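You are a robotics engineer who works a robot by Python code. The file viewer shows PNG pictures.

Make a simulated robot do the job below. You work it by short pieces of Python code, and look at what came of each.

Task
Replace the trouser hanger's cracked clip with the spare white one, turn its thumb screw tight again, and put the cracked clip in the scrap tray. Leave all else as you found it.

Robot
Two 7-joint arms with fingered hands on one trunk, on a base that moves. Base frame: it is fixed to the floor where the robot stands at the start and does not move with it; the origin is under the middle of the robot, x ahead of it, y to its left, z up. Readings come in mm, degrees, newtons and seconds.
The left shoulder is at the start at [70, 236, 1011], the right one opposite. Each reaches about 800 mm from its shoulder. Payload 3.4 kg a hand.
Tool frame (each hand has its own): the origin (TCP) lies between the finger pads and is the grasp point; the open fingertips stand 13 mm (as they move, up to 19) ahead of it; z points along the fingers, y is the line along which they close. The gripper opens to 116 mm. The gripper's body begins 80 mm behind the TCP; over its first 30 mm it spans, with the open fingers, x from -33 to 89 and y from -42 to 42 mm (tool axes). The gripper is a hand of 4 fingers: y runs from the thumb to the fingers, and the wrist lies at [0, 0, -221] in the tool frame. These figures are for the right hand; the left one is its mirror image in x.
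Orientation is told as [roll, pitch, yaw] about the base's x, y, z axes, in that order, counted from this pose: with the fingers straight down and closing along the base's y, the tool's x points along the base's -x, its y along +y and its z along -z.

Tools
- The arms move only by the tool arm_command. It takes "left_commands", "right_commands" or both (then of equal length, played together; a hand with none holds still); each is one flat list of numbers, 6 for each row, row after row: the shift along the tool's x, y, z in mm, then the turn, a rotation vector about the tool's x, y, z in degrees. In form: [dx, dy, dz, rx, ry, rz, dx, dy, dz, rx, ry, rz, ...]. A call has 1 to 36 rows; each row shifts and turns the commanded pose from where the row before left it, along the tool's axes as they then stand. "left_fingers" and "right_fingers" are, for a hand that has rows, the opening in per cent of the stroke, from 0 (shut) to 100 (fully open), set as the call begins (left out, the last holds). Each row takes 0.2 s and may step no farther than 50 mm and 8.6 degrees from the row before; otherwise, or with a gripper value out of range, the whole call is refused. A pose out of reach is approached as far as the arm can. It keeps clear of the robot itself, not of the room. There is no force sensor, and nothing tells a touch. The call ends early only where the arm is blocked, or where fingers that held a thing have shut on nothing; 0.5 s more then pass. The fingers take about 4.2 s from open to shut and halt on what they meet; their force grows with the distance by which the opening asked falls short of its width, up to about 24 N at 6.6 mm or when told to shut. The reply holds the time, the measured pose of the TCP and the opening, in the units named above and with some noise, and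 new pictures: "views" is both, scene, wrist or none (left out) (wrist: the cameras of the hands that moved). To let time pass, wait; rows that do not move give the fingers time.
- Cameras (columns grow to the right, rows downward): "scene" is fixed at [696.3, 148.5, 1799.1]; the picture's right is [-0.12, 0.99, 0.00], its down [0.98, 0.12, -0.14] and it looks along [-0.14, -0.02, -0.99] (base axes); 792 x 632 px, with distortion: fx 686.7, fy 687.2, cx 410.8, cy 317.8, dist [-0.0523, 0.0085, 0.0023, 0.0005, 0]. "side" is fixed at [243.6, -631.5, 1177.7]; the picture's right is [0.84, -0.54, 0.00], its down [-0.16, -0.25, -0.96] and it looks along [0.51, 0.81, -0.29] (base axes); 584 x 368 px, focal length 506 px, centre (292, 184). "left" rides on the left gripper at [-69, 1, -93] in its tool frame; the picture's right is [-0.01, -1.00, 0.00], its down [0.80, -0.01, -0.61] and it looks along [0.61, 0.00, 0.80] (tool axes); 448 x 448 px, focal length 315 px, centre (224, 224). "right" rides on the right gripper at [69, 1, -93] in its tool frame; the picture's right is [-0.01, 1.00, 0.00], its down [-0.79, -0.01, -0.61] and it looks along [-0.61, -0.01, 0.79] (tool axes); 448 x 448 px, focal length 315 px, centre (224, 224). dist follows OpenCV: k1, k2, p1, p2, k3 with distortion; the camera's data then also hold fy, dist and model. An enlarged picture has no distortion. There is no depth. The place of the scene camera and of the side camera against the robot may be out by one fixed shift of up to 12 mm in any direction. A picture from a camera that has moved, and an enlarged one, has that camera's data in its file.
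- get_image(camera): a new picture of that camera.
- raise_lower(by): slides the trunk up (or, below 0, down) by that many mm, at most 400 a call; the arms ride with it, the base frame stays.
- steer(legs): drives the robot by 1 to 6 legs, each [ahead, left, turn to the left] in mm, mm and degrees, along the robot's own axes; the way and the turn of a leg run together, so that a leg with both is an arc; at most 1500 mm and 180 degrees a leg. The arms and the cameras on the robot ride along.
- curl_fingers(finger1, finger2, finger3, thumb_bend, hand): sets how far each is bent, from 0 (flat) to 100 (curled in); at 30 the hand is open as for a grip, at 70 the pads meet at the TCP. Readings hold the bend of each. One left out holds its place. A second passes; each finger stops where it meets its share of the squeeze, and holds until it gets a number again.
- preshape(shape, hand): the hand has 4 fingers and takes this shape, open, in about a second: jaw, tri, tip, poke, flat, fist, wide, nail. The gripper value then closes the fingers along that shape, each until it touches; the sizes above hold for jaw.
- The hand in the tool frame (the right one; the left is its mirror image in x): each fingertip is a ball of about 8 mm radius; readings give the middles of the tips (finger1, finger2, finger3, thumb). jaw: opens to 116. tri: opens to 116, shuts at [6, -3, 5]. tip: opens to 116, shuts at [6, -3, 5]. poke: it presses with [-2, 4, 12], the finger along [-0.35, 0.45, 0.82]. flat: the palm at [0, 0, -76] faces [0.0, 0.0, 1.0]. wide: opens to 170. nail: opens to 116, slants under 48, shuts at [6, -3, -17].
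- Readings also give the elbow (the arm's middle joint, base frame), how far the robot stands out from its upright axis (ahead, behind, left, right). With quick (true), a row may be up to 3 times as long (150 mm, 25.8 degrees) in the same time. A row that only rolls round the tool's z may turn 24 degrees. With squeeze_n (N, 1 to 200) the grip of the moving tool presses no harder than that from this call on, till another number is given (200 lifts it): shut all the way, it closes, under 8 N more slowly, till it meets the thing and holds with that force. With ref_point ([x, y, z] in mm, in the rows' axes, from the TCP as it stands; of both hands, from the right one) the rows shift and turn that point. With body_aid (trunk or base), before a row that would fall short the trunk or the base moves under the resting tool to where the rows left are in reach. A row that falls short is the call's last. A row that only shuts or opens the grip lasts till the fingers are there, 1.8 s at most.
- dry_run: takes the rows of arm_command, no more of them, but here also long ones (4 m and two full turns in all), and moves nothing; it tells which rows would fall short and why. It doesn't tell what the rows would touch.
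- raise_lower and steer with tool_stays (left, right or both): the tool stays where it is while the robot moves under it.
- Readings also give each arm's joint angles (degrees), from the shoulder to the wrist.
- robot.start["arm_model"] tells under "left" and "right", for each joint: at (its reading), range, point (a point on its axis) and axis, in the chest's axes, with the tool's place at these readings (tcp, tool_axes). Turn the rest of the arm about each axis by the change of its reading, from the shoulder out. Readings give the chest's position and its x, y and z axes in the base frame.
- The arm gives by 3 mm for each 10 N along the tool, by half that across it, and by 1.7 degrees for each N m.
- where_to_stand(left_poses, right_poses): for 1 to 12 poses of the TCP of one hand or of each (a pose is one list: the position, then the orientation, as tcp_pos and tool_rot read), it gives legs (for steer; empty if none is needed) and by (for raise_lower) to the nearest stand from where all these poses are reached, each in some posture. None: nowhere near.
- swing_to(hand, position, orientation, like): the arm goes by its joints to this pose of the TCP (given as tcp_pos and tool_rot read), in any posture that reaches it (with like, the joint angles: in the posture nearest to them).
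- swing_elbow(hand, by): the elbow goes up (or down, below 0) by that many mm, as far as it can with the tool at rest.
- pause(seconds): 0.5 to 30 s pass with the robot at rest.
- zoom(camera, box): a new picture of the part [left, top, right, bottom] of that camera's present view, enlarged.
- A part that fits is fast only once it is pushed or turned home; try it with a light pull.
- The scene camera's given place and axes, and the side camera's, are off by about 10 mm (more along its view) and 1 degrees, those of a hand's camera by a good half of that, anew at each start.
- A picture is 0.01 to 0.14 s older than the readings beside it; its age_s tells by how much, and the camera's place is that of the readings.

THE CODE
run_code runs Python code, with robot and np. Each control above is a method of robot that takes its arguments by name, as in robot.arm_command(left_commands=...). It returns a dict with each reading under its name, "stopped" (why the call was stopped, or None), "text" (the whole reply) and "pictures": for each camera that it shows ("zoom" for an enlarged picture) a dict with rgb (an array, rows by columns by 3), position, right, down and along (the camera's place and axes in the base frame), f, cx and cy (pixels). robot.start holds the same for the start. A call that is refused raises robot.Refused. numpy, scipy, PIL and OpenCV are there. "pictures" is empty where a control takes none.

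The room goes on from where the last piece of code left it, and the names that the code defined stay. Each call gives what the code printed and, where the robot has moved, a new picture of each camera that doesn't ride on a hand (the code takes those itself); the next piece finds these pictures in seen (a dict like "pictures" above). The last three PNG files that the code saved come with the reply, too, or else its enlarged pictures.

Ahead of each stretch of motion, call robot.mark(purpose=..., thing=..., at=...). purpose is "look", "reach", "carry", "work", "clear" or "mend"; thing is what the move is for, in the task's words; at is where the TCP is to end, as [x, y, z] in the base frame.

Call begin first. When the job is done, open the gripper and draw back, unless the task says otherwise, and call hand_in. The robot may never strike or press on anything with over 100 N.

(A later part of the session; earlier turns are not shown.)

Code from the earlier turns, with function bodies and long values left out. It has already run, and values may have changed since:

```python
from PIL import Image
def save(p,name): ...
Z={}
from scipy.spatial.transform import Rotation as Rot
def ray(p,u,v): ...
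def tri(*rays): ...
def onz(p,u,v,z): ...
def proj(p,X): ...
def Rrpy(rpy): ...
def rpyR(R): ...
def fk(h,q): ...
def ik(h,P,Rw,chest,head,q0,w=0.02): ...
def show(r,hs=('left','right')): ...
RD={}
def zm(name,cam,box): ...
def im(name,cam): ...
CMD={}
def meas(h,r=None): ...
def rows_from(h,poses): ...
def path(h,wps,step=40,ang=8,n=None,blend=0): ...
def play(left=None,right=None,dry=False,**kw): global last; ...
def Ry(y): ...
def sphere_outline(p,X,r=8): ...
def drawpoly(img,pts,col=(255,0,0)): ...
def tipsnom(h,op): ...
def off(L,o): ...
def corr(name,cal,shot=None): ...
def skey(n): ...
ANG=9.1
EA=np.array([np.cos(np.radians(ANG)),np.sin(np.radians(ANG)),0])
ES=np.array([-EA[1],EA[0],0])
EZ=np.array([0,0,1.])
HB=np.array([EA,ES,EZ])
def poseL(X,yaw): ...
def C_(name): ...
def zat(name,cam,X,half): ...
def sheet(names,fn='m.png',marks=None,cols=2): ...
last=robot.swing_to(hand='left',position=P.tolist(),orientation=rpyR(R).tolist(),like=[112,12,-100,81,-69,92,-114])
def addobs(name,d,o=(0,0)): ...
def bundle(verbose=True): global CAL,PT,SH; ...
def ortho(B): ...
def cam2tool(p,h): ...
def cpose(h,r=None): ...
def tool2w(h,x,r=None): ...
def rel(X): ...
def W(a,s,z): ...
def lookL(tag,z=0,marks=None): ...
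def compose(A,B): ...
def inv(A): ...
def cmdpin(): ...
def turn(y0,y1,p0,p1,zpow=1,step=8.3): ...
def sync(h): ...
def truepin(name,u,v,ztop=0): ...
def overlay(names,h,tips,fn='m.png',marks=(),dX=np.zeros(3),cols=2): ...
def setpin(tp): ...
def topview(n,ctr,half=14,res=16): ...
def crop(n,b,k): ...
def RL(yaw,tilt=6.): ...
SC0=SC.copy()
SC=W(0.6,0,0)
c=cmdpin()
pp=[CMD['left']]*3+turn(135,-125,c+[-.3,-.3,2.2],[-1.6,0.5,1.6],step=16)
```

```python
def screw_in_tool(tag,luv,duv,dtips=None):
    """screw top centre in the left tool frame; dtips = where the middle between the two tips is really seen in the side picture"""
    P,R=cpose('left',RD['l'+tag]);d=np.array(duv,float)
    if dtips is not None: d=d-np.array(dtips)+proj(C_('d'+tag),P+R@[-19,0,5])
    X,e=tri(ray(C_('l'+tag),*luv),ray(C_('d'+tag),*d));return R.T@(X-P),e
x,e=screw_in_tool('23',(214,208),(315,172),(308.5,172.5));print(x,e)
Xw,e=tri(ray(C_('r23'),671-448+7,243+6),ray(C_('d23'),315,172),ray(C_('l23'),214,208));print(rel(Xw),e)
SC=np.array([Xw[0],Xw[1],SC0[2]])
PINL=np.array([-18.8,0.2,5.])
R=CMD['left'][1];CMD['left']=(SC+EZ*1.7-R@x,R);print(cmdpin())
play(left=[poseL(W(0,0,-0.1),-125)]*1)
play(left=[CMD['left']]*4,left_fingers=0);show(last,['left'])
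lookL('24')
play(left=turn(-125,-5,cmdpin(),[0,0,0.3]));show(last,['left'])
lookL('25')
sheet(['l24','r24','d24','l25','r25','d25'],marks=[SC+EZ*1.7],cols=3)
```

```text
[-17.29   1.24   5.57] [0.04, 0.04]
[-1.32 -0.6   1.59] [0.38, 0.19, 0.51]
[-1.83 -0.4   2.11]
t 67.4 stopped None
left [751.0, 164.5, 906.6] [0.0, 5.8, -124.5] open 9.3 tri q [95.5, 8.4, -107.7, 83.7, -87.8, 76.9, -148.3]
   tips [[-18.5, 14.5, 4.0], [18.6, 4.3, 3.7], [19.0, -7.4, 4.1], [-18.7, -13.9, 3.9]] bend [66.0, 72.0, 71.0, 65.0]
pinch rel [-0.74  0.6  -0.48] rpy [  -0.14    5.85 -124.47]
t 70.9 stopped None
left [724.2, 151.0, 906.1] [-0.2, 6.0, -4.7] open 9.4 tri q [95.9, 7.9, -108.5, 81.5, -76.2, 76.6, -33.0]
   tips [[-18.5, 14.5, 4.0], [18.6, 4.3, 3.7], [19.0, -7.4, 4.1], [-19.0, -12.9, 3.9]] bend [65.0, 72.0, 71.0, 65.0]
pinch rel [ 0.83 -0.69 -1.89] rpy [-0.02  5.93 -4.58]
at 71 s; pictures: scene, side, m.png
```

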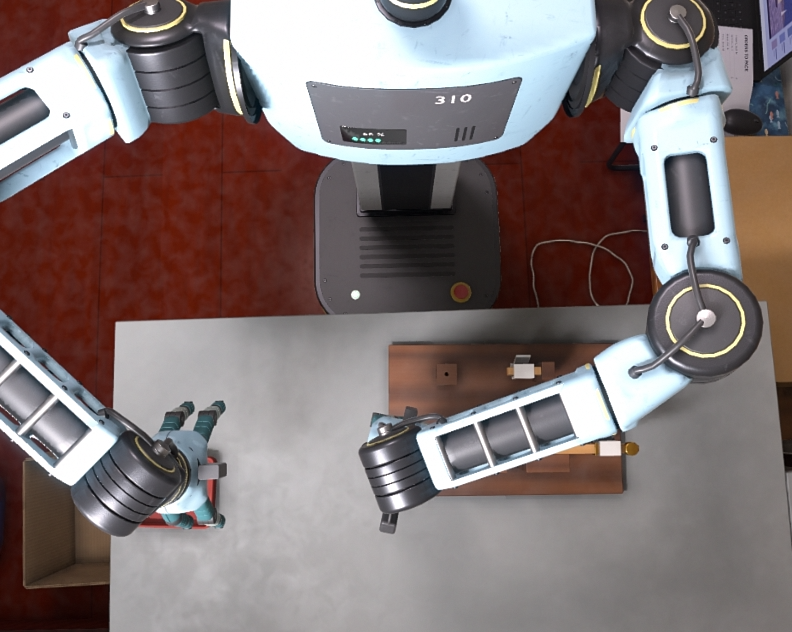

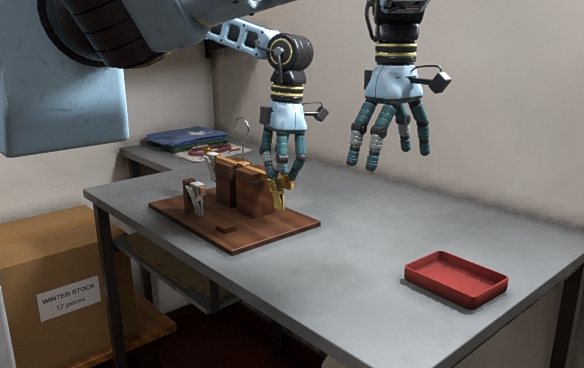

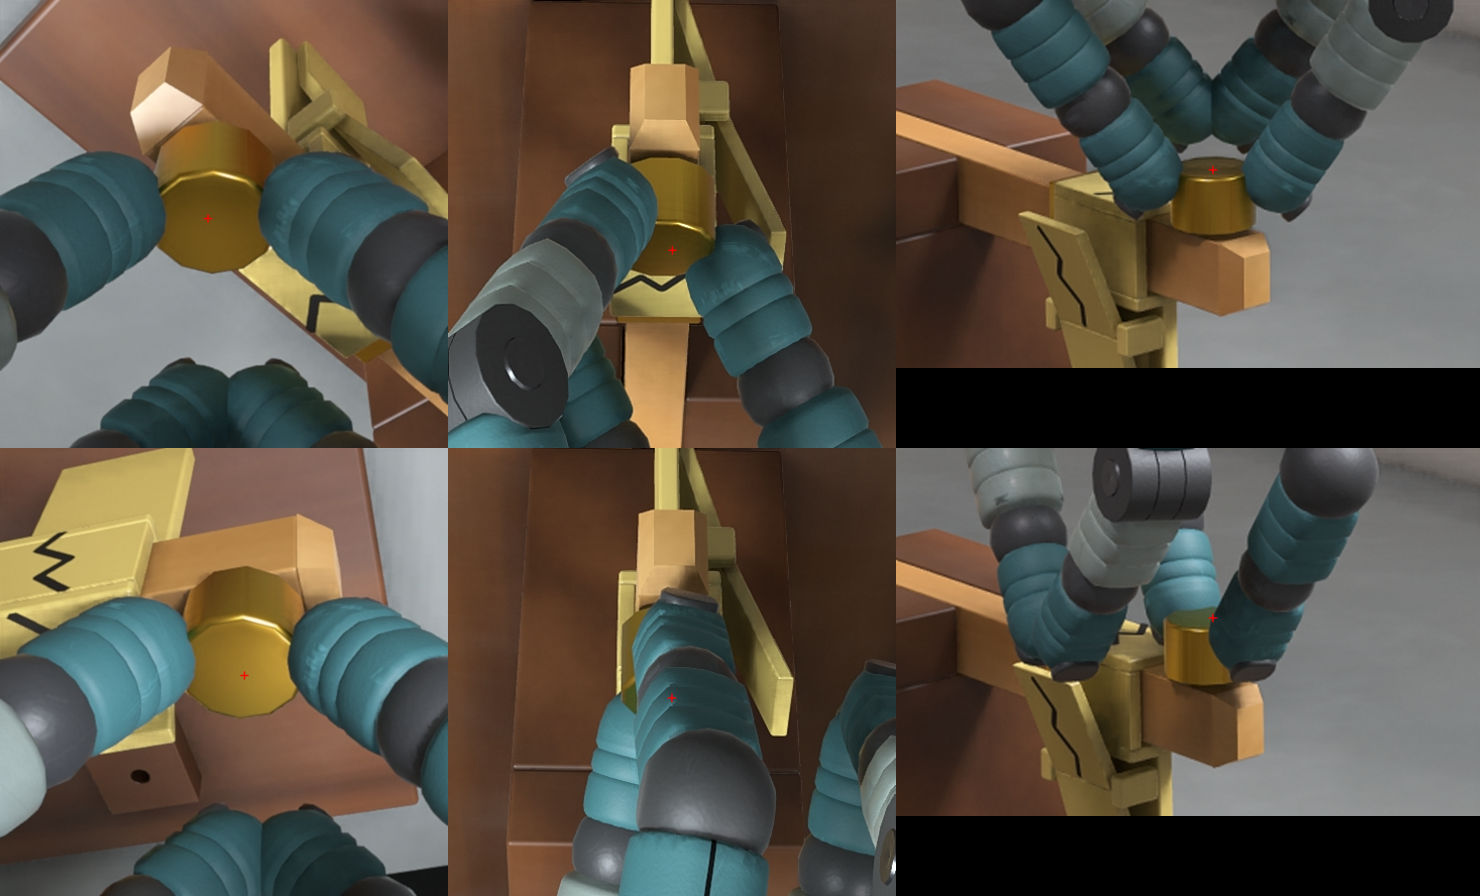

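```python
PINL=np.array([-18.1,0.4,5.]);c=cmdpin();print(c)
play(left=turn(-5,99,c,c+[0,0,3.0],zpow=1.5));show(last,['left'])
lookL('26')
sheet(['l26','r26','d26'],marks=[SC+EZ*2.3],cols=3)
```

```text
[-0.63  0.36  0.37]
t 74.0 stopped None
left [744.8, 133.6, 909.8] [0.2, 6.3, 99.4] open 9.4 tri q [102.3, 7.9, -115.7, 84.6, -72.3, 61.9, 70.8]
   tips [[-18.5, 14.5, 4.0], [18.6, 4.3, 3.7], [19.0, -7.4, 4.1], [-19.0, -12.9, 3.9]] bend [65.0, 72.0, 71.0, 65.0]
pinch rel [0.2  1.56 2.3 ] rpy [ 0.14  6.32 99.31]
at 74 s; pictures: scene, side, m.png
```

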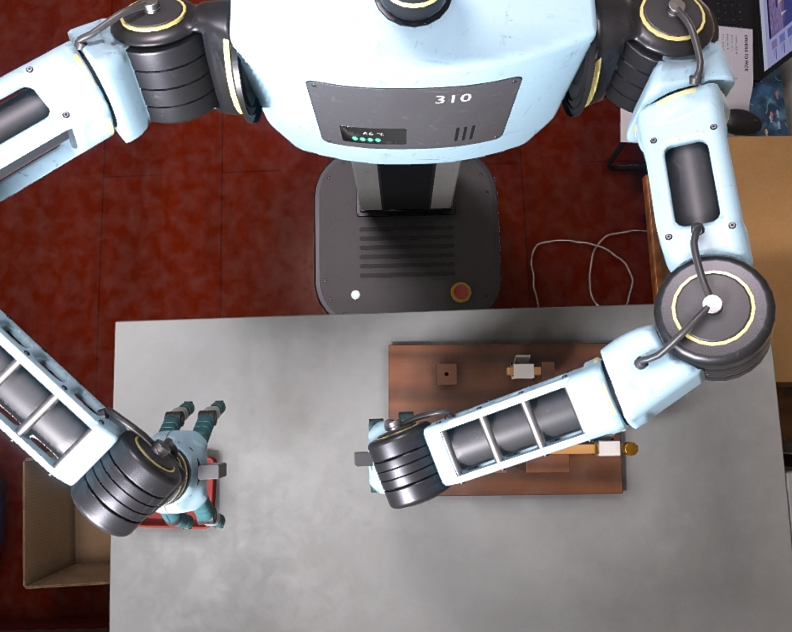

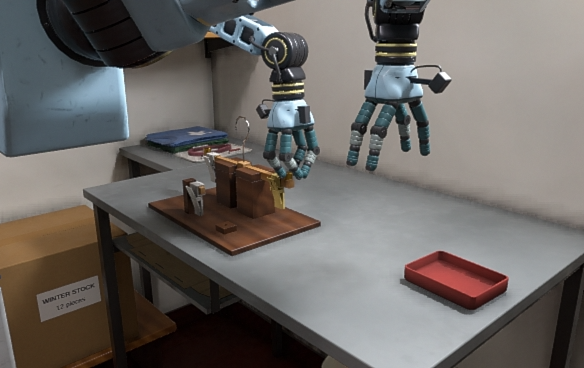

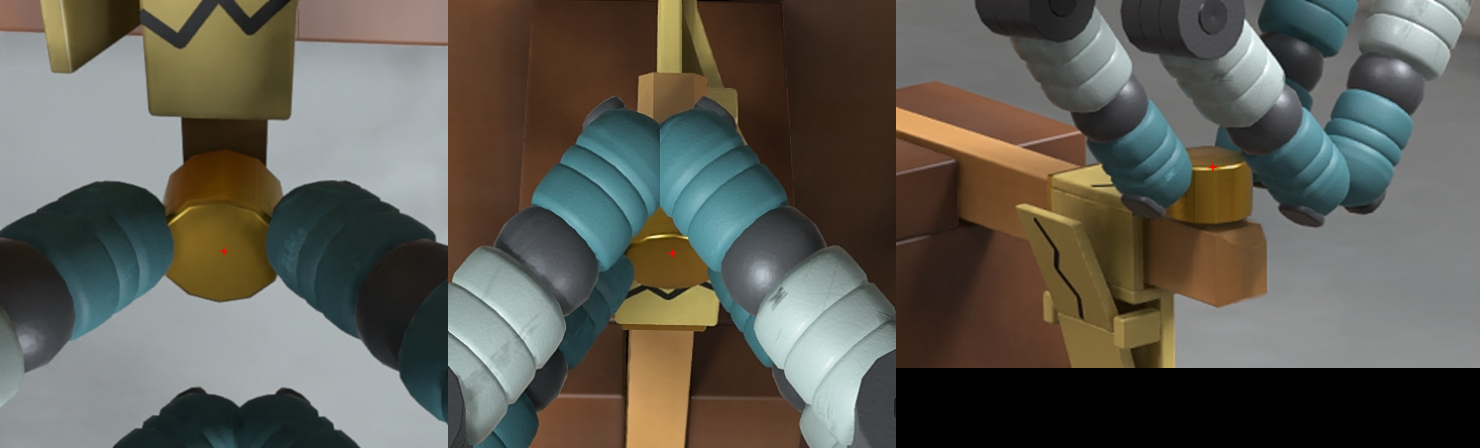

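```python
c=cmdpin()
play(left=turn(99,145,c,c+[0,-0.4,-1.5]));show(last,['left'])
lookL('27')
c=cmdpin()
pp=[CMD['left']]*3+turn(145,-125,c+[0,0,1.5],[-0.5,0,1.2],step=16)
play(left=pp,left_fingers=22,quick=True);show(last,['left'])
lookL('28')
overlay(['l27','r27','d27','l28','r28','d28'],'left',tipsnom('left',26)[[0,3]],marks=[SC+EZ*2.4],cols=3)
Image.fromarray(np.hstack([crop(n,[160,50,280,300],3) for n in['r18','r23','r26','r28']])).save('b.png')
```

```text
t 75.6 stopped None
left [756.5, 140.7, 909.8] [0.4, 6.0, 145.3] open 9.4 tri q [106.3, 5.6, -120.6, 85.3, -72.4, 58.2, 118.6]
   tips [[-18.5, 14.5, 4.0], [18.6, 4.3, 3.7], [19.0, -7.4, 4.1], [-19.0, -12.9, 3.9]] bend [65.0, 72.0, 71.0, 65.0]
pinch rel [-0.12  1.67  2.25] rpy [  0.36   6.08 145.32]
t 80.8 stopped None
left [750.7, 163.7, 908.8] [0.1, 5.9, -124.7] open 27.6 tri q [95.4, 8.6, -107.4, 83.9, -88.1, 77.0, -148.5]
   tips [[-19.5, 21.3, 3.8], [19.4, 21.5, 4.1], [18.7, -20.5, 3.8], [-19.2, -20.6, 4.3]] bend [61.0, 62.0, 61.0, 60.0]
pinch rel [0.76 0.11 0.33] rpy [   0.13    5.88 -124.8 ]
at 81 s; pictures: scene, side, m.png, b.png
```

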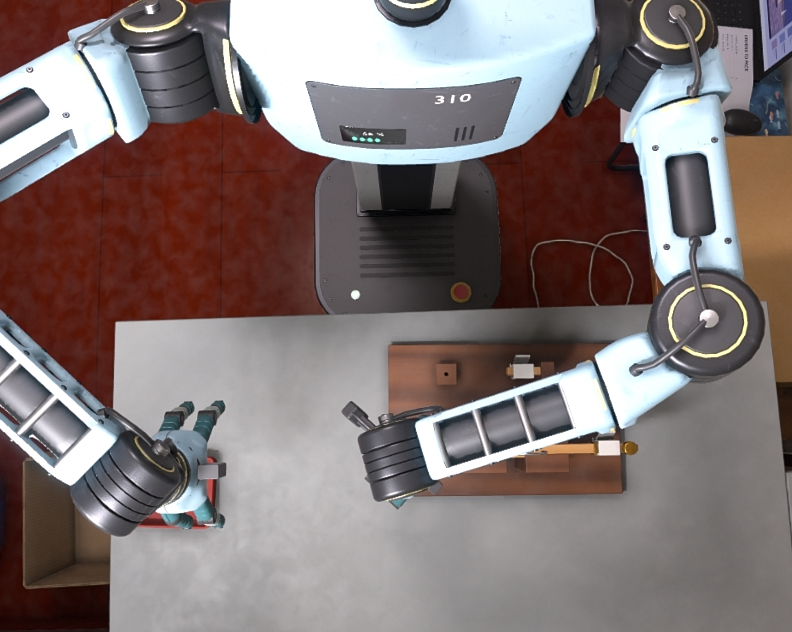

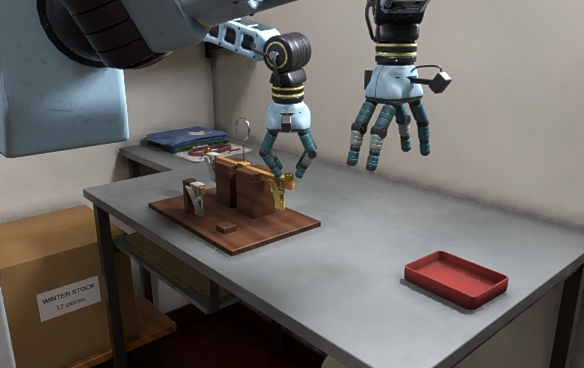

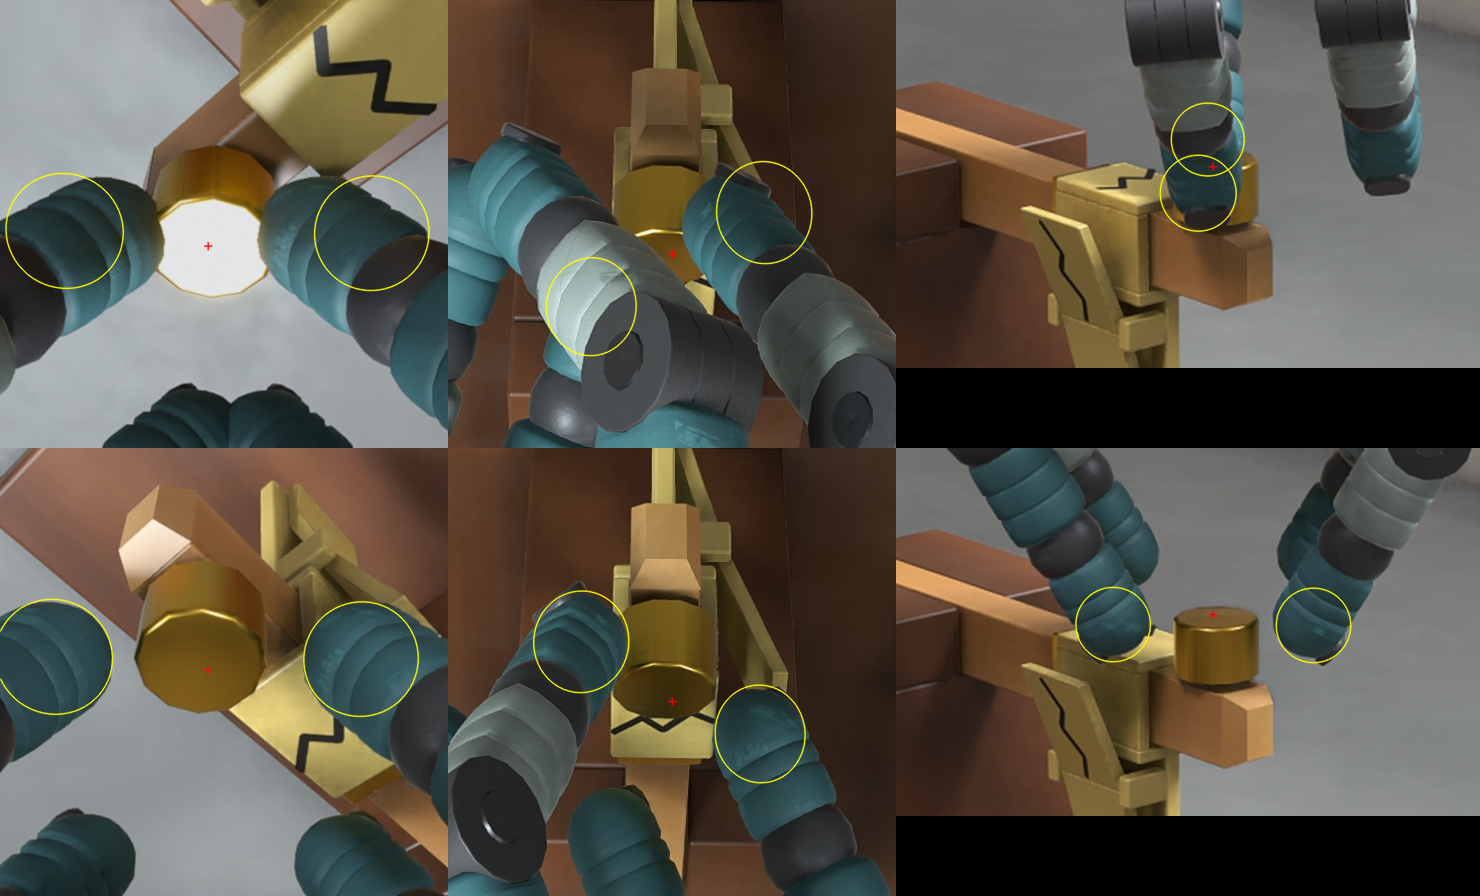

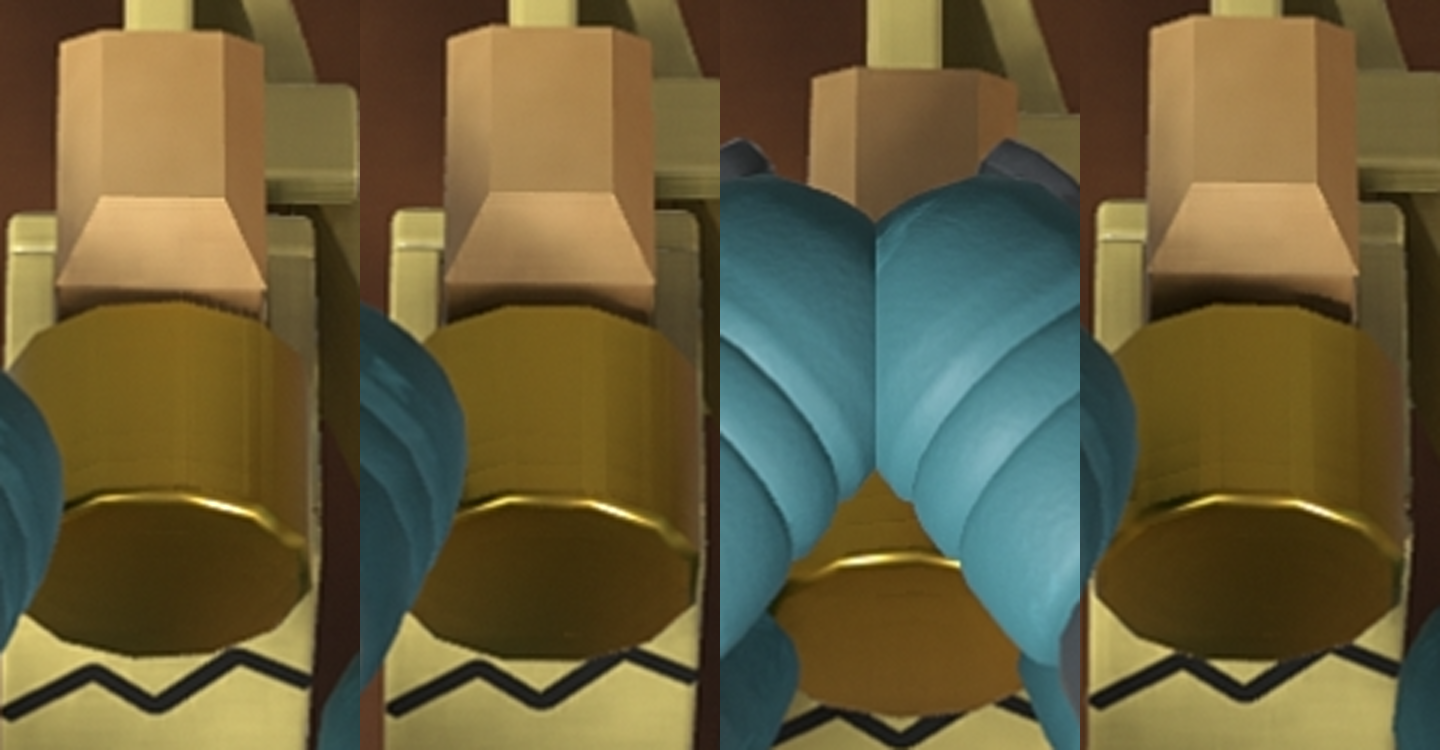

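```python
x,e=screw_in_tool('28',(200,662-448),(1216-896,618-448),(1213-896,622-448));print(x,e)
Xw,e=tri(ray(C_('r28'),664-448+7,690-448+6),ray(C_('d28'),1216-896,618-448),ray(C_('l28'),200,662-448));print(rel(Xw),e)
SC=np.array([Xw[0],Xw[1],SC0[2]])
PINL=np.array([-18.7,0.2,5.])
R=CMD['left'][1];CMD['left']=(SC+EZ*2.3-R@x,R);print(cmdpin())
play(left=[poseL(W(-0.2,0,0.2),-125)]*4,left_fingers=0);show(last,['left'])
lookL('29')
PINL=np.array([-18.3,0.3,5.]);c=cmdpin()
play(left=turn(-125,9,c,c+[0,0,1.0])+turn(9,99,c+[0,0,1.0],c+[0,0,3.2],zpow=1.5));show(last,['left'])
lookL('30')
sheet(['l29','r29','d29','l30','r30','d30'],marks=[SC+EZ*2.3],cols=3)
```

```text
[-19.03   0.84   4.05] [0.2, 0.2]
[ 0.1  -1.18  1.95] [0.17, 0.21, 0.2]
[-0.16  0.75  1.39]
t 82.2 stopped None
left [751.0, 165.1, 907.3] [0.2, 5.9, -124.6] open 11.7 tri q [95.4, 8.7, -107.5, 84.1, -88.2, 76.9, -148.2]
   tips [[-18.3, 17.2, 4.6], [19.6, 8.8, 5.3], [19.0, -7.5, 4.8], [-18.8, -16.6, 3.3]] bend [64.0, 70.0, 70.0, 64.0]
pinch rel [-1.2   0.57  0.18] rpy [   0.19    5.8  -124.55]
t 88.5 stopped None
left [745.4, 131.7, 910.2] [0.1, 6.2, 99.4] open 8.6 tri q [101.2, 8.0, -114.2, 84.4, -73.9, 63.0, 71.3]
   tips [[-19.2, 13.9, 5.1], [19.3, 5.2, 4.1], [18.6, -6.1, 4.1], [-18.9, -13.9, 3.9]] bend [66.0, 71.0, 71.0, 65.0]
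pinch rel [-0.92  0.38  2.74] rpy [-0.07  6.29 99.26]
at 89 s; pictures: scene, side, m.png
```

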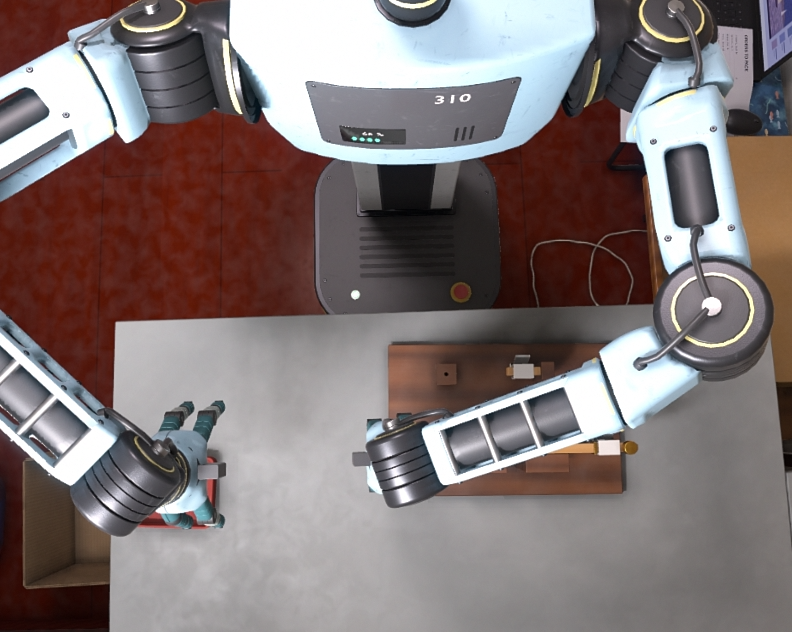

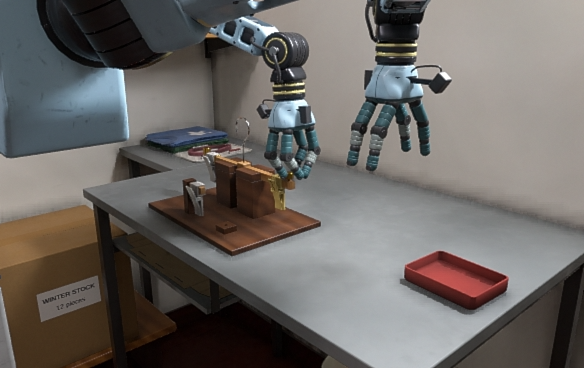

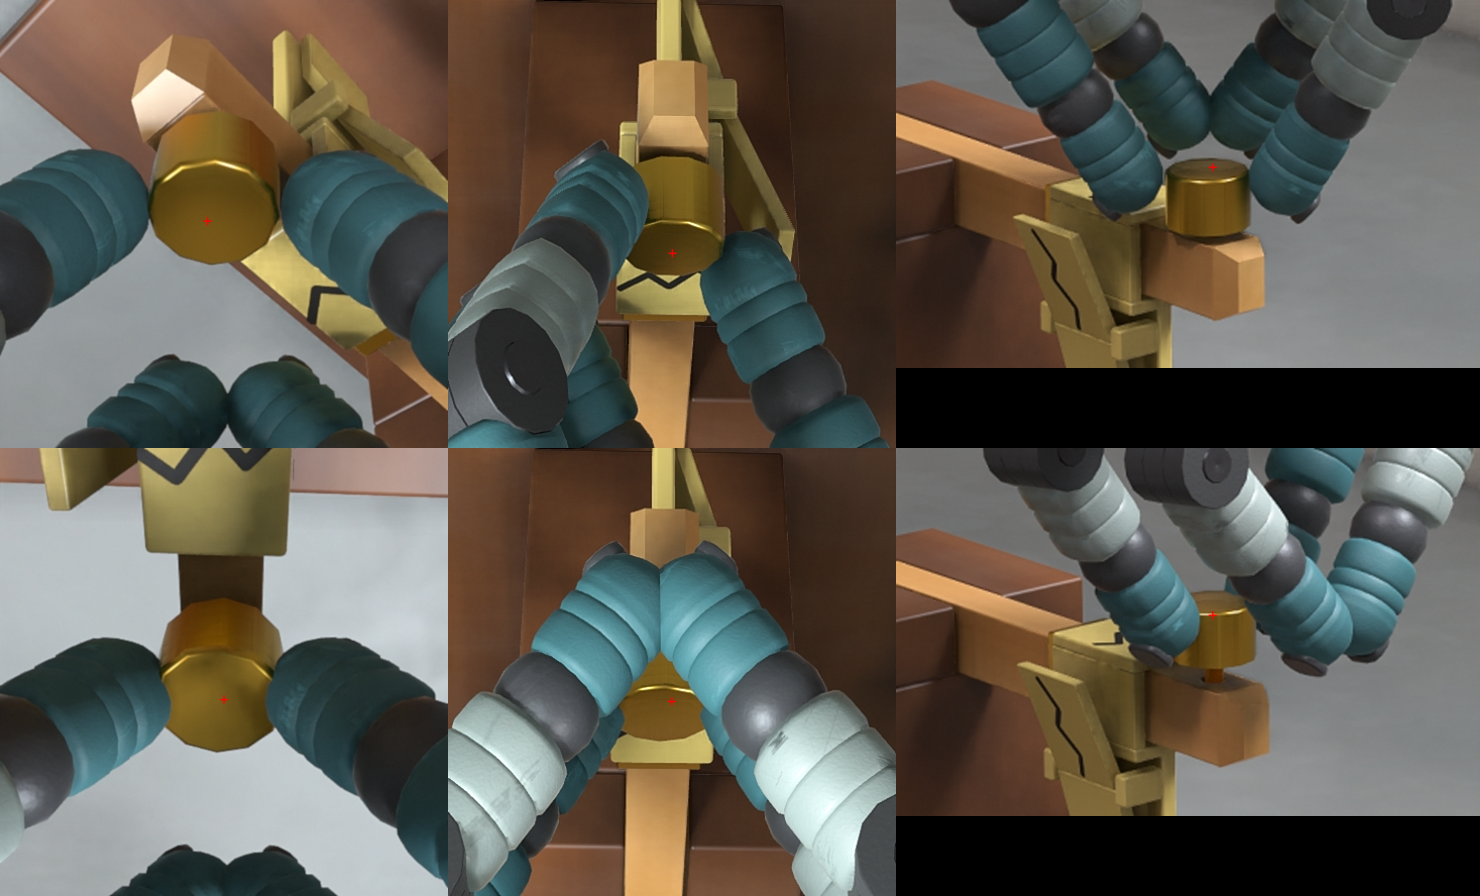

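```python
c=cmdpin();print(c);C_OUT=c.copy()
robot.mark(purpose='carry',thing='thumb screw',at=poseL(W(*(c+[0,0,22])),99)[0].tolist())
play(left=[poseL(W(*(c+[0,0,z])),99) for z in(3,7,12,17,22)]);show(last,['left'])
zat('l31','left',W(0,0,14),95);zat('r31','right',W(0,0,5),37);zat('d31','side',W(0,4,5),20)
print('pinch rel',rel(tool2w('left',PINL)))
sheet(['l31','r31','d31'],cols=3)
```

```text
[0.15 0.22 3.44]
t 90.1 stopped None
left [745.3, 131.8, 933.6] [0.1, 6.2, 99.3] open 9.0 tri q [103.3, 8.8, -112.5, 85.1, -72.4, 65.3, 71.0]
   tips [[-19.1, 13.8, 3.8], [19.3, 5.2, 4.1], [18.6, -6.1, 4.1], [-18.9, -13.9, 3.9]] bend [66.0, 71.0, 71.0, 65.0]
pinch rel [ 0.91  0.88 24.37]
at 90 s; pictures: scene, side, m.png
```

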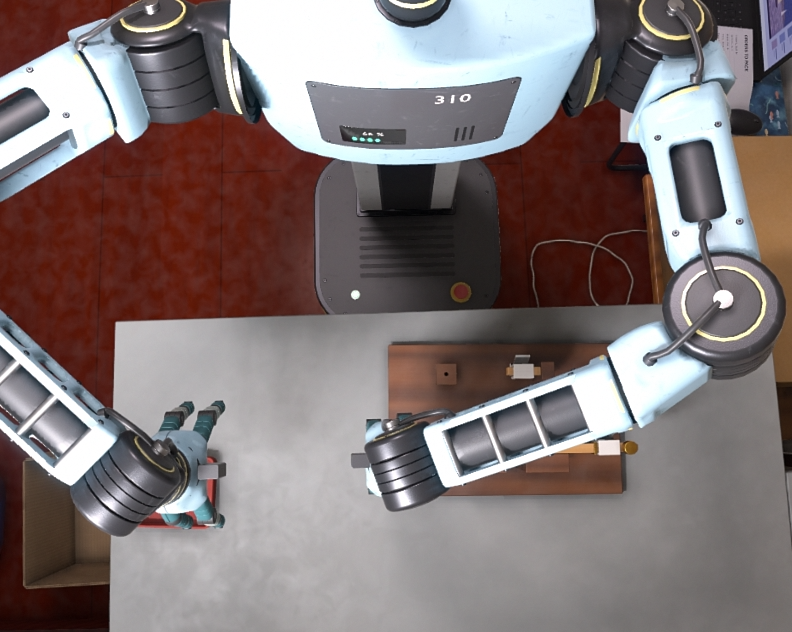

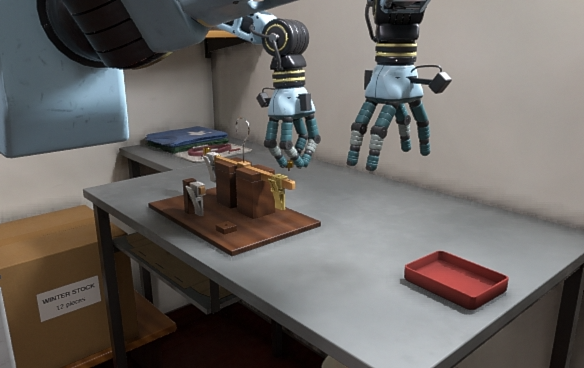

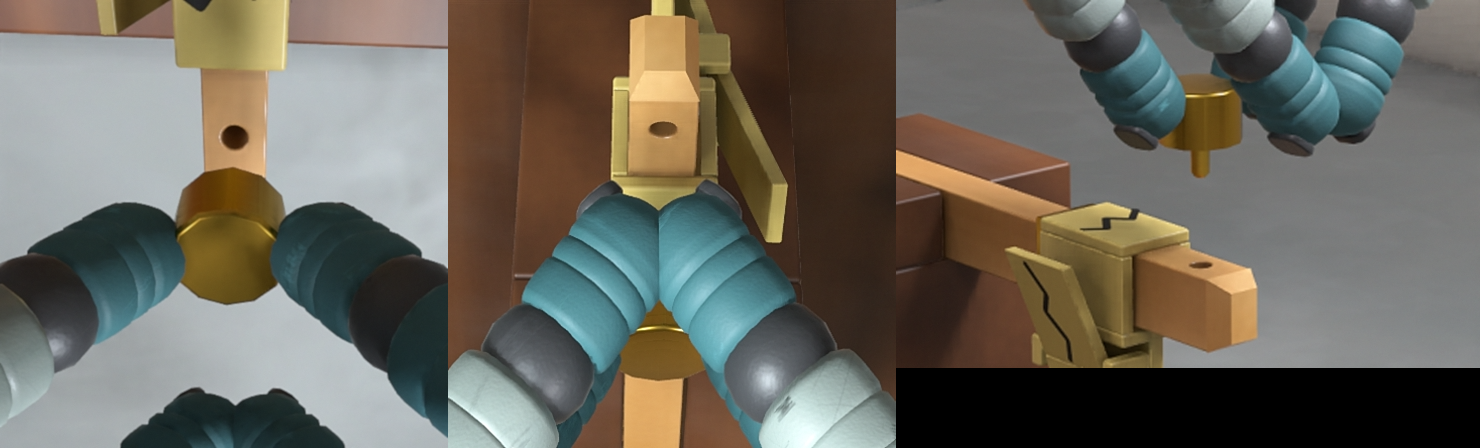

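```python
HOLE,e=tri(ray(C_('l31'),234.5,137),ray(C_('r31'),663-448+7,128.5+6),ray(C_('d31'),1201-896,265));print('hole',HOLE,rel(HOLE),e)
def onplane(p,u,v,X0,n):
    o,d=ray(p,u,v);return o+d*((X0-o)@n)/(d@n)
c3=corr('r3_crack',CAL,SH[('right',10.4)])
for uv,s in[((306,170),15.5),((249,60),15.5),((292,170),15.5),((236,66),11.5),((133,66),11.5),((219,80),11.5),((214,14),-9),((150,14),-9),((198,10),-14)]:
    print(uv,HB@(onplane(c3,*uv,SC0+ES*s,ES)-SC0))
zm('s31','scene',[380,330,650,520]);zm('s31_spare','scene',[490,345,560,401]);zm('s31_far','scene',[585,420,655,476])
```

```text
hole [742.5  149.94 888.94] [  0.72   1.48 -12.36] [0.31, 0.48, 0.47]
(306, 170) [-22.11  15.5  -12.26]
(249, 60) [-12.1   15.5  -34.84]
(292, 170) [-19.59  15.5  -12.27]
(236, 66) [ -9.61  11.5  -30.91]
(133, 66) [  9.6   11.5  -30.95]
(219, 80) [ -6.44  11.5  -27.97]
(214, 14) [ -5.61  -9.   -27.94]
(150, 14) [  5.82  -9.   -27.96]
(198, 10) [ -2.83 -14.   -25.28]
s31 1997.5 90.0 2.5 [ 696.3  148.5 1799.1]
s31_spare 7736.5 -892.5 -306.0 [ 696.3  148.5 1799.1]
s31_far 7634.1 -1943.4 -1136.9 [ 696.3  148.5 1799.1]
at 90 s; pictures: s31.png, s31_spare.png, s31_far.png
```

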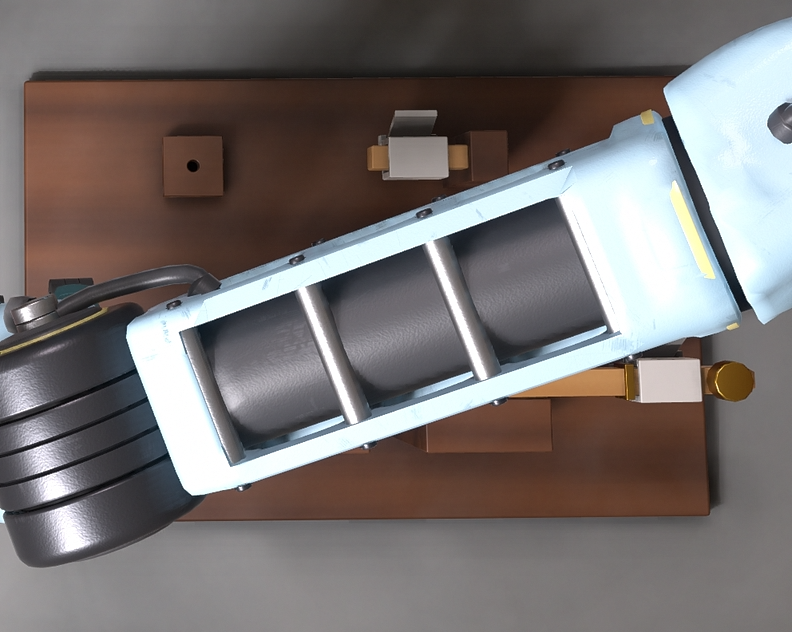

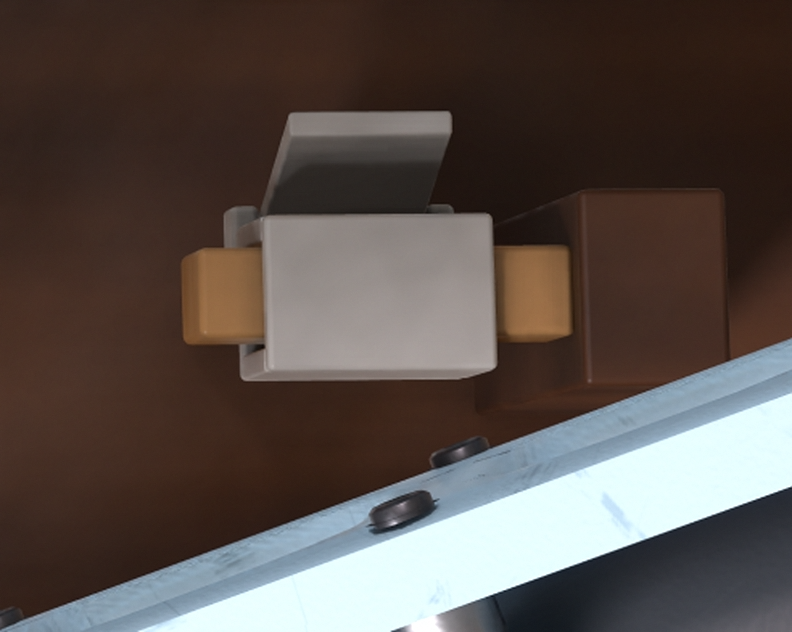

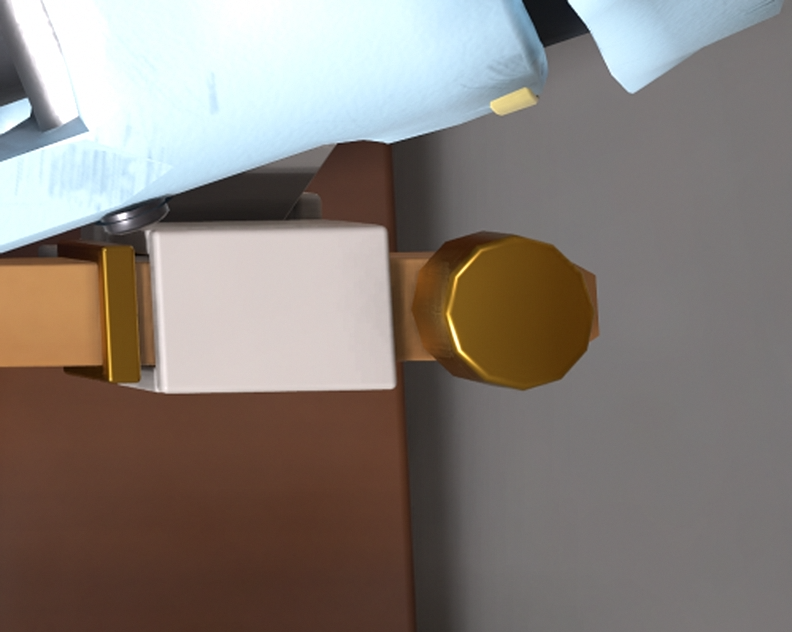

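```python
far=onz(C_('s31_far'),521,313,902.3);d=far-HOLE;print(far,np.degrees(np.arctan2(-d[0],d[1])),np.linalg.norm(d[:2]))
old=np.array([onz(C_('s0'),189,181,805.8),onz(C_('s_spare'),704,221,867.3),onz(C_('s0'),714,516,793.5),onz(C_('s0'),19,100,793.5)])
new=np.array([onz(C_('s31'),192.5,166,805.8),onz(C_('s31_spare'),725,189,867.3),onz(C_('s31'),710,514,793.5),onz(C_('s31'),24.5,82,793.5)])
o=old[:,:2]-old[:,:2].mean(0);n_=new[:,:2]-new[:,:2].mean(0)
th=np.arctan2((o[:,0]*n_[:,1]-o[:,1]*n_[:,0]).sum(),(o*n_).sum());print('board turned',np.degrees(th),new-old)
sp=[onz(C_('s31_spare'),u,v,866) for u,v in[(264,214),(493,212),(497,369),(267,371)]];print(np.array(sp))
SPT=np.mean(sp,0);print('spare top centre',SPT)
def setang(a):
    global ANG,EA,ES,HB
    ANG=a;EA=np.array([np.cos(np.radians(a)),np.sin(np.radians(a)),0]);ES=np.array([-EA[1],EA[0],0]);HB=np.array([EA,ES,EZ])
L_OUT=CMD['left'];HOLE_OUT=HOLE.copy()
setang(np.degrees(np.arctan2(-d[0],d[1])));SC=np.array([HOLE[0],HOLE[1],SC0[2]])
PINR=np.array([19,0,5.])
def RR(yaw,lean=10.): return Ry(yaw)@Rot.from_euler('y',-lean,degrees=True).as_matrix()
def poseR(X,yaw=None,lean=10.):
    R=RR(90+ANG if yaw is None else yaw,lean);return np.array(X,float)-R@PINR,R
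P,R=poseR(W(-5.3,28,-19.5));print('other pair',rel(P+R@[-19,0,5]),'box',rel(P+R@[-65,0,-100]),'cam',rel(P+R@[69,0,-93]))
pl=path('left',[poseL(W(-5,10,120),99),poseL(W(-25,110,150),99),poseL(W(-25,250,150),99),poseL(W(-20,370,130),99)],step=42,blend=45)
print([rel(p[0]+p[1]@PINL).round() for p in pl])
pr=[CMD['right']]*5+path('right',[poseR(W(-5.3,-40,55)),poseR(W(-5.3,22,18))],step=36,blend=30)
print(len(pl),len(pr),play(left=pl,right=pr,dry=True))
```

```text
[700.71 445.73 902.3 ] 8.041228393032384 298.73187026021014
board turned -1.3686436041734569 [[-7.66  0.86  0.  ]
 [-4.2   2.17  0.  ]
 [-0.72 -2.05  0.  ]
 [-9.48  1.59  0.  ]]
[[607.53 286.12 866.  ]
 [603.8  313.84 866.  ]
 [622.76 316.21 866.  ]
 [626.48 288.44 866.  ]]
spare top centre [615.14 301.15 866.  ]
other pair [ -5.3   65.42 -12.9 ] box [-5.3  92.49 98.49] cam [ -5.3  -38.26  68.33]
[array([-2.,  3., 62.]), array([-5., 11., 99.]), array([ -9.,  32., 124.]), array([-16.,  65., 136.]), array([-22., 101., 145.]), array([-25., 139., 150.]), array([-25., 179., 150.]), array([-25., 217., 150.]), array([-24., 254., 148.]), array([-23., 293., 143.]), array([-22., 333., 136.]), array([-20., 370., 130.])]
12 14 every row is in reach
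left fingertips at the last pose, as now bent (base frame): [[655.0, 513.0, 1029.0], [670.0, 478.0, 1033.0], [681.0, 479.0, 1033.0], [682.0, 518.0, 1029.0]]
right fingertips at the last pose, as now bent (base frame): [[669.0, 161.0, 919.0], [664.0, 198.0, 926.0], [795.0, 216.0, 926.0], [800.0, 179.0, 919.0]]
at 90 s; pictures: scene, side
```

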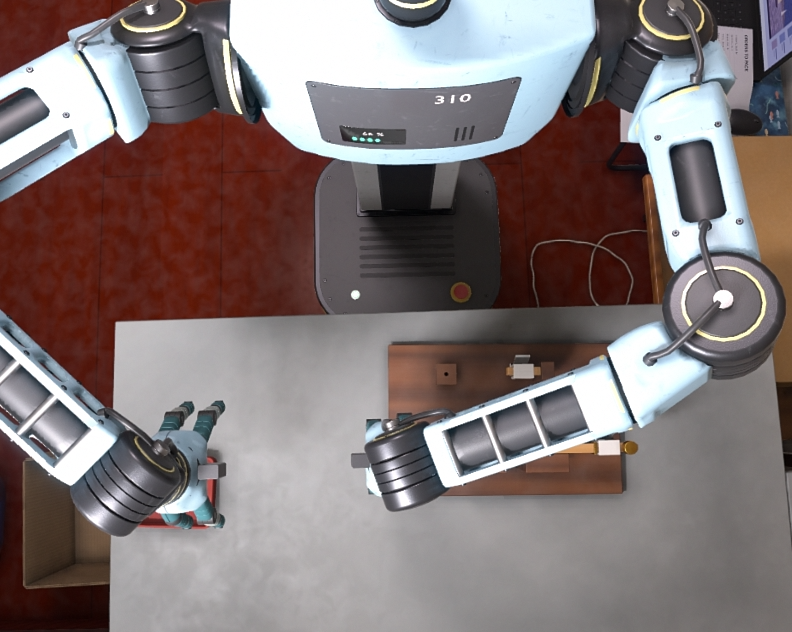

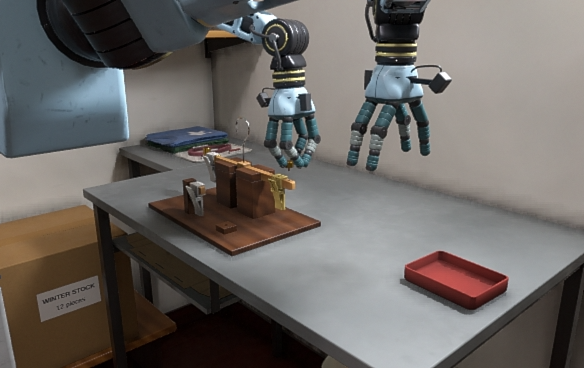

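```python
robot.mark(purpose='reach',thing='cracked clip',at=poseR(W(-5.3,28,-19.5))[0].tolist())
play(left=pl,right=pr,right_fingers=38);show(last)
def cmdR(): return rel(CMD['right'][0]+CMD['right'][1]@PINR)
def boxl(x0,x1,y0,y1,z0,z1):
    L=[]
    for z in(z0,z1): L.append([(x0,y0,z),(x1,y0,z),(x1,y1,z),(x0,y1,z),(x0,y0,z)])
    for x in(x0,x1):
        for y in(y0,y1): L.append([(x,y,z0),(x,y,z1)])
    return L
CLIP=boxl(-9.6,9.6,-14,14,-11.2,11.2)+[[(-12.1,-10,-15),(-22.2,-10,7.6),(-22.2,10,7.6),(-12.1,10,-15)]]
BAR=boxl(-6,6,-9,42,-8.1,8.1)+boxl(-3.2,3.2,-14,-14,-5.6,5.6)
def wire(names,objs,fn='m.png',cols=3,tips=()):
    keep={}
    for n in names:
        keep[n]=Z[n]['rgb'];img=keep[n].copy();c=C_(n)
        for L,X,B,col in objs:
            for l in L: drawpoly(img,[proj(c,X+B@np.array(q,float)) for q in l],col)
        for h,t in tips: drawpoly(img,sphere_outline(c,tool2w(h,t,RD[n]),7.8),(255,255,0))
        Z[n]['rgb']=img
    sheet(names,fn,None,cols)
    for n in names: Z[n]['rgb']=keep[n]
def lookR(tag,X,hr=85,hd=22,hl=37):
    zat('r'+tag,'right',X,hr);zat('l'+tag,'left',X,hl);zat('d'+tag,'side',X,hd)
    print('pinch rel',rel(tool2w('right',PINR)),'read',rel(meas('right')[0]+meas('right')[1]@PINR),'cmd',cmdR(),'rpy',rpyR(cpose('right')[1]))
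    return ['r'+tag,'l'+tag,'d'+tag]
N=lookR('32',W(-5,22,-8),95,26);im('l32f','left');zat('l32s','left',tool2w('left',PINL),60)
wire(N+['l32f','l32s'],[(CLIP,W(0,28,-19.9),HB.T,(255,0,0)),(BAR,W(0,0,-19.7),HB.T,(0,255,0))],tips=[('right',t) for t in tipsnom('right',44)])
```

```text
t 94.2 stopped None
left [671.2, 496.5, 1036.6] [0.1, 6.3, 99.3] open 9.9 tri q [119.9, 72.6, -113.0, 105.6, -75.0, 89.7, 32.2]
   tips [[-19.1, 13.8, 3.8], [19.3, 5.2, 4.1], [18.6, -6.1, 4.1], [-19.3, -15.1, 3.3]] bend [66.0, 71.0, 71.0, 64.0]
right [732.5, 187.2, 928.8] [0.2, -10.1, 98.0] open 43.6 jaw q [103.8, 15.9, -113.9, 92.0, -72.9, 60.4, 70.0]
   tips [[19.2, 30.1, 4.5], [-19.5, 29.5, 4.0], [-19.1, -30.2, 3.6], [19.3, -30.0, 5.3]] bend [55.0, 55.0, 55.0, 55.0]
pinch rel [-6.08 21.26 19.27] read [-4.72 20.46 19.24] cmd [-5.3 22.  18. ] rpy [  0.22 -10.09  97.89]
at 94 s; pictures: scene, side, l32f.png, m.png
```

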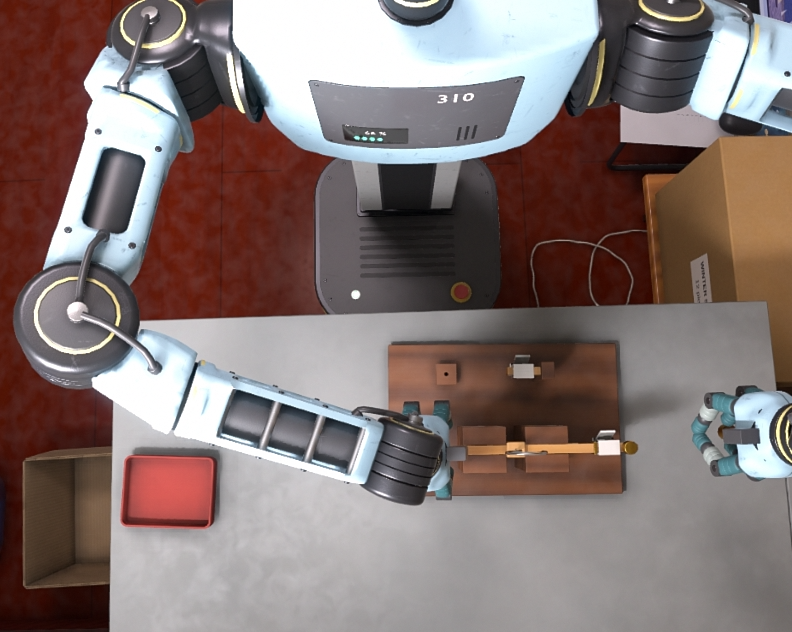

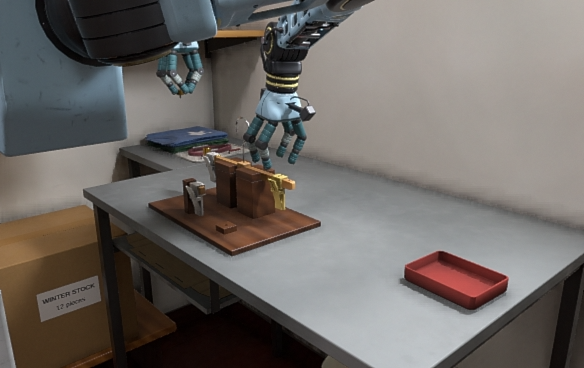

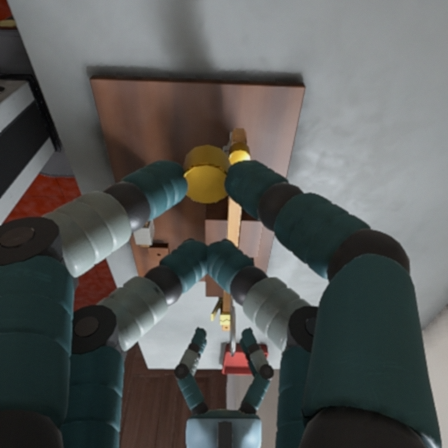

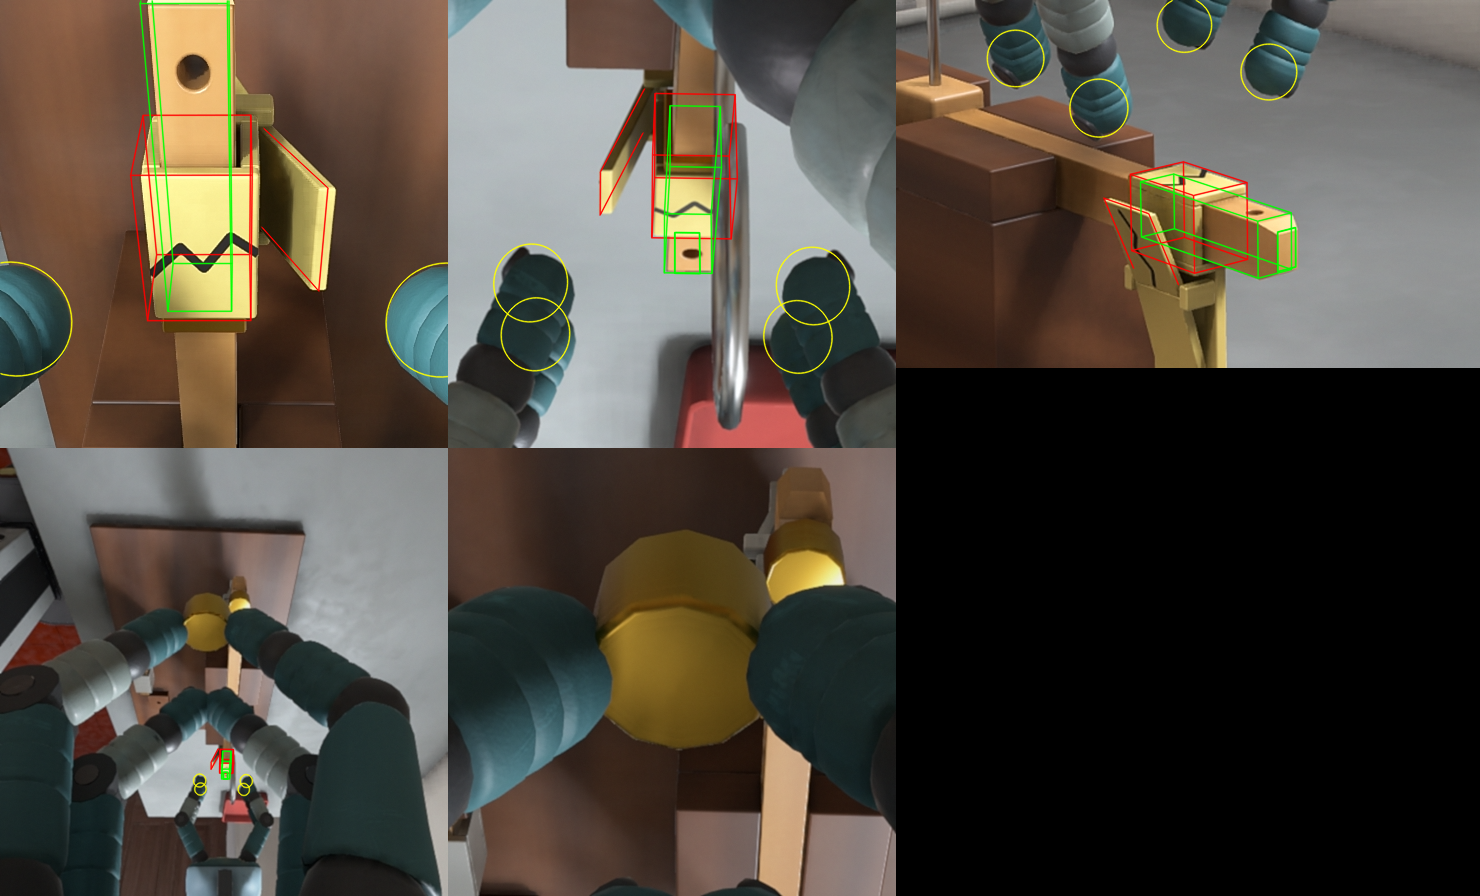

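```python
def setR(tp): CMD['right']=(CMD['right'][0]+HB.T@(np.array(tp,float)-cmdR()),CMD['right'][1])
setR([-4.8,21.5,19.2])
play(right=[poseR(W(-5.3,s,z)) for s,z in[(25,5),(27.5,-8),(28,-16),(28,-19.8)]]);show(last,['right'])
N=lookR('33',W(-5,24,-16),95,26)
wire(N,[(CLIP,W(0,28,-19.9),HB.T,(255,0,0))],tips=[('right',t) for t in tipsnom('right',44)[[0,3]]])
```

```text
t 95.3 stopped None
right [733.0, 192.3, 888.9] [0.2, -10.0, 98.0] open 43.6 jaw q [99.4, 13.4, -116.1, 89.0, -75.8, 57.0, 70.2]
   tips [[19.2, 30.1, 4.5], [-19.5, 29.5, 4.0], [-19.1, -30.2, 3.6], [19.3, -30.0, 5.3]] bend [55.0, 55.0, 55.0, 55.0]
pinch rel [ -4.07  26.75 -20.  ] read [ -3.51  25.43 -20.63] cmd [ -5.3  28.  -19.8] rpy [  0.22 -10.03  97.88]
at 95 s; pictures: scene, side, m.png
```

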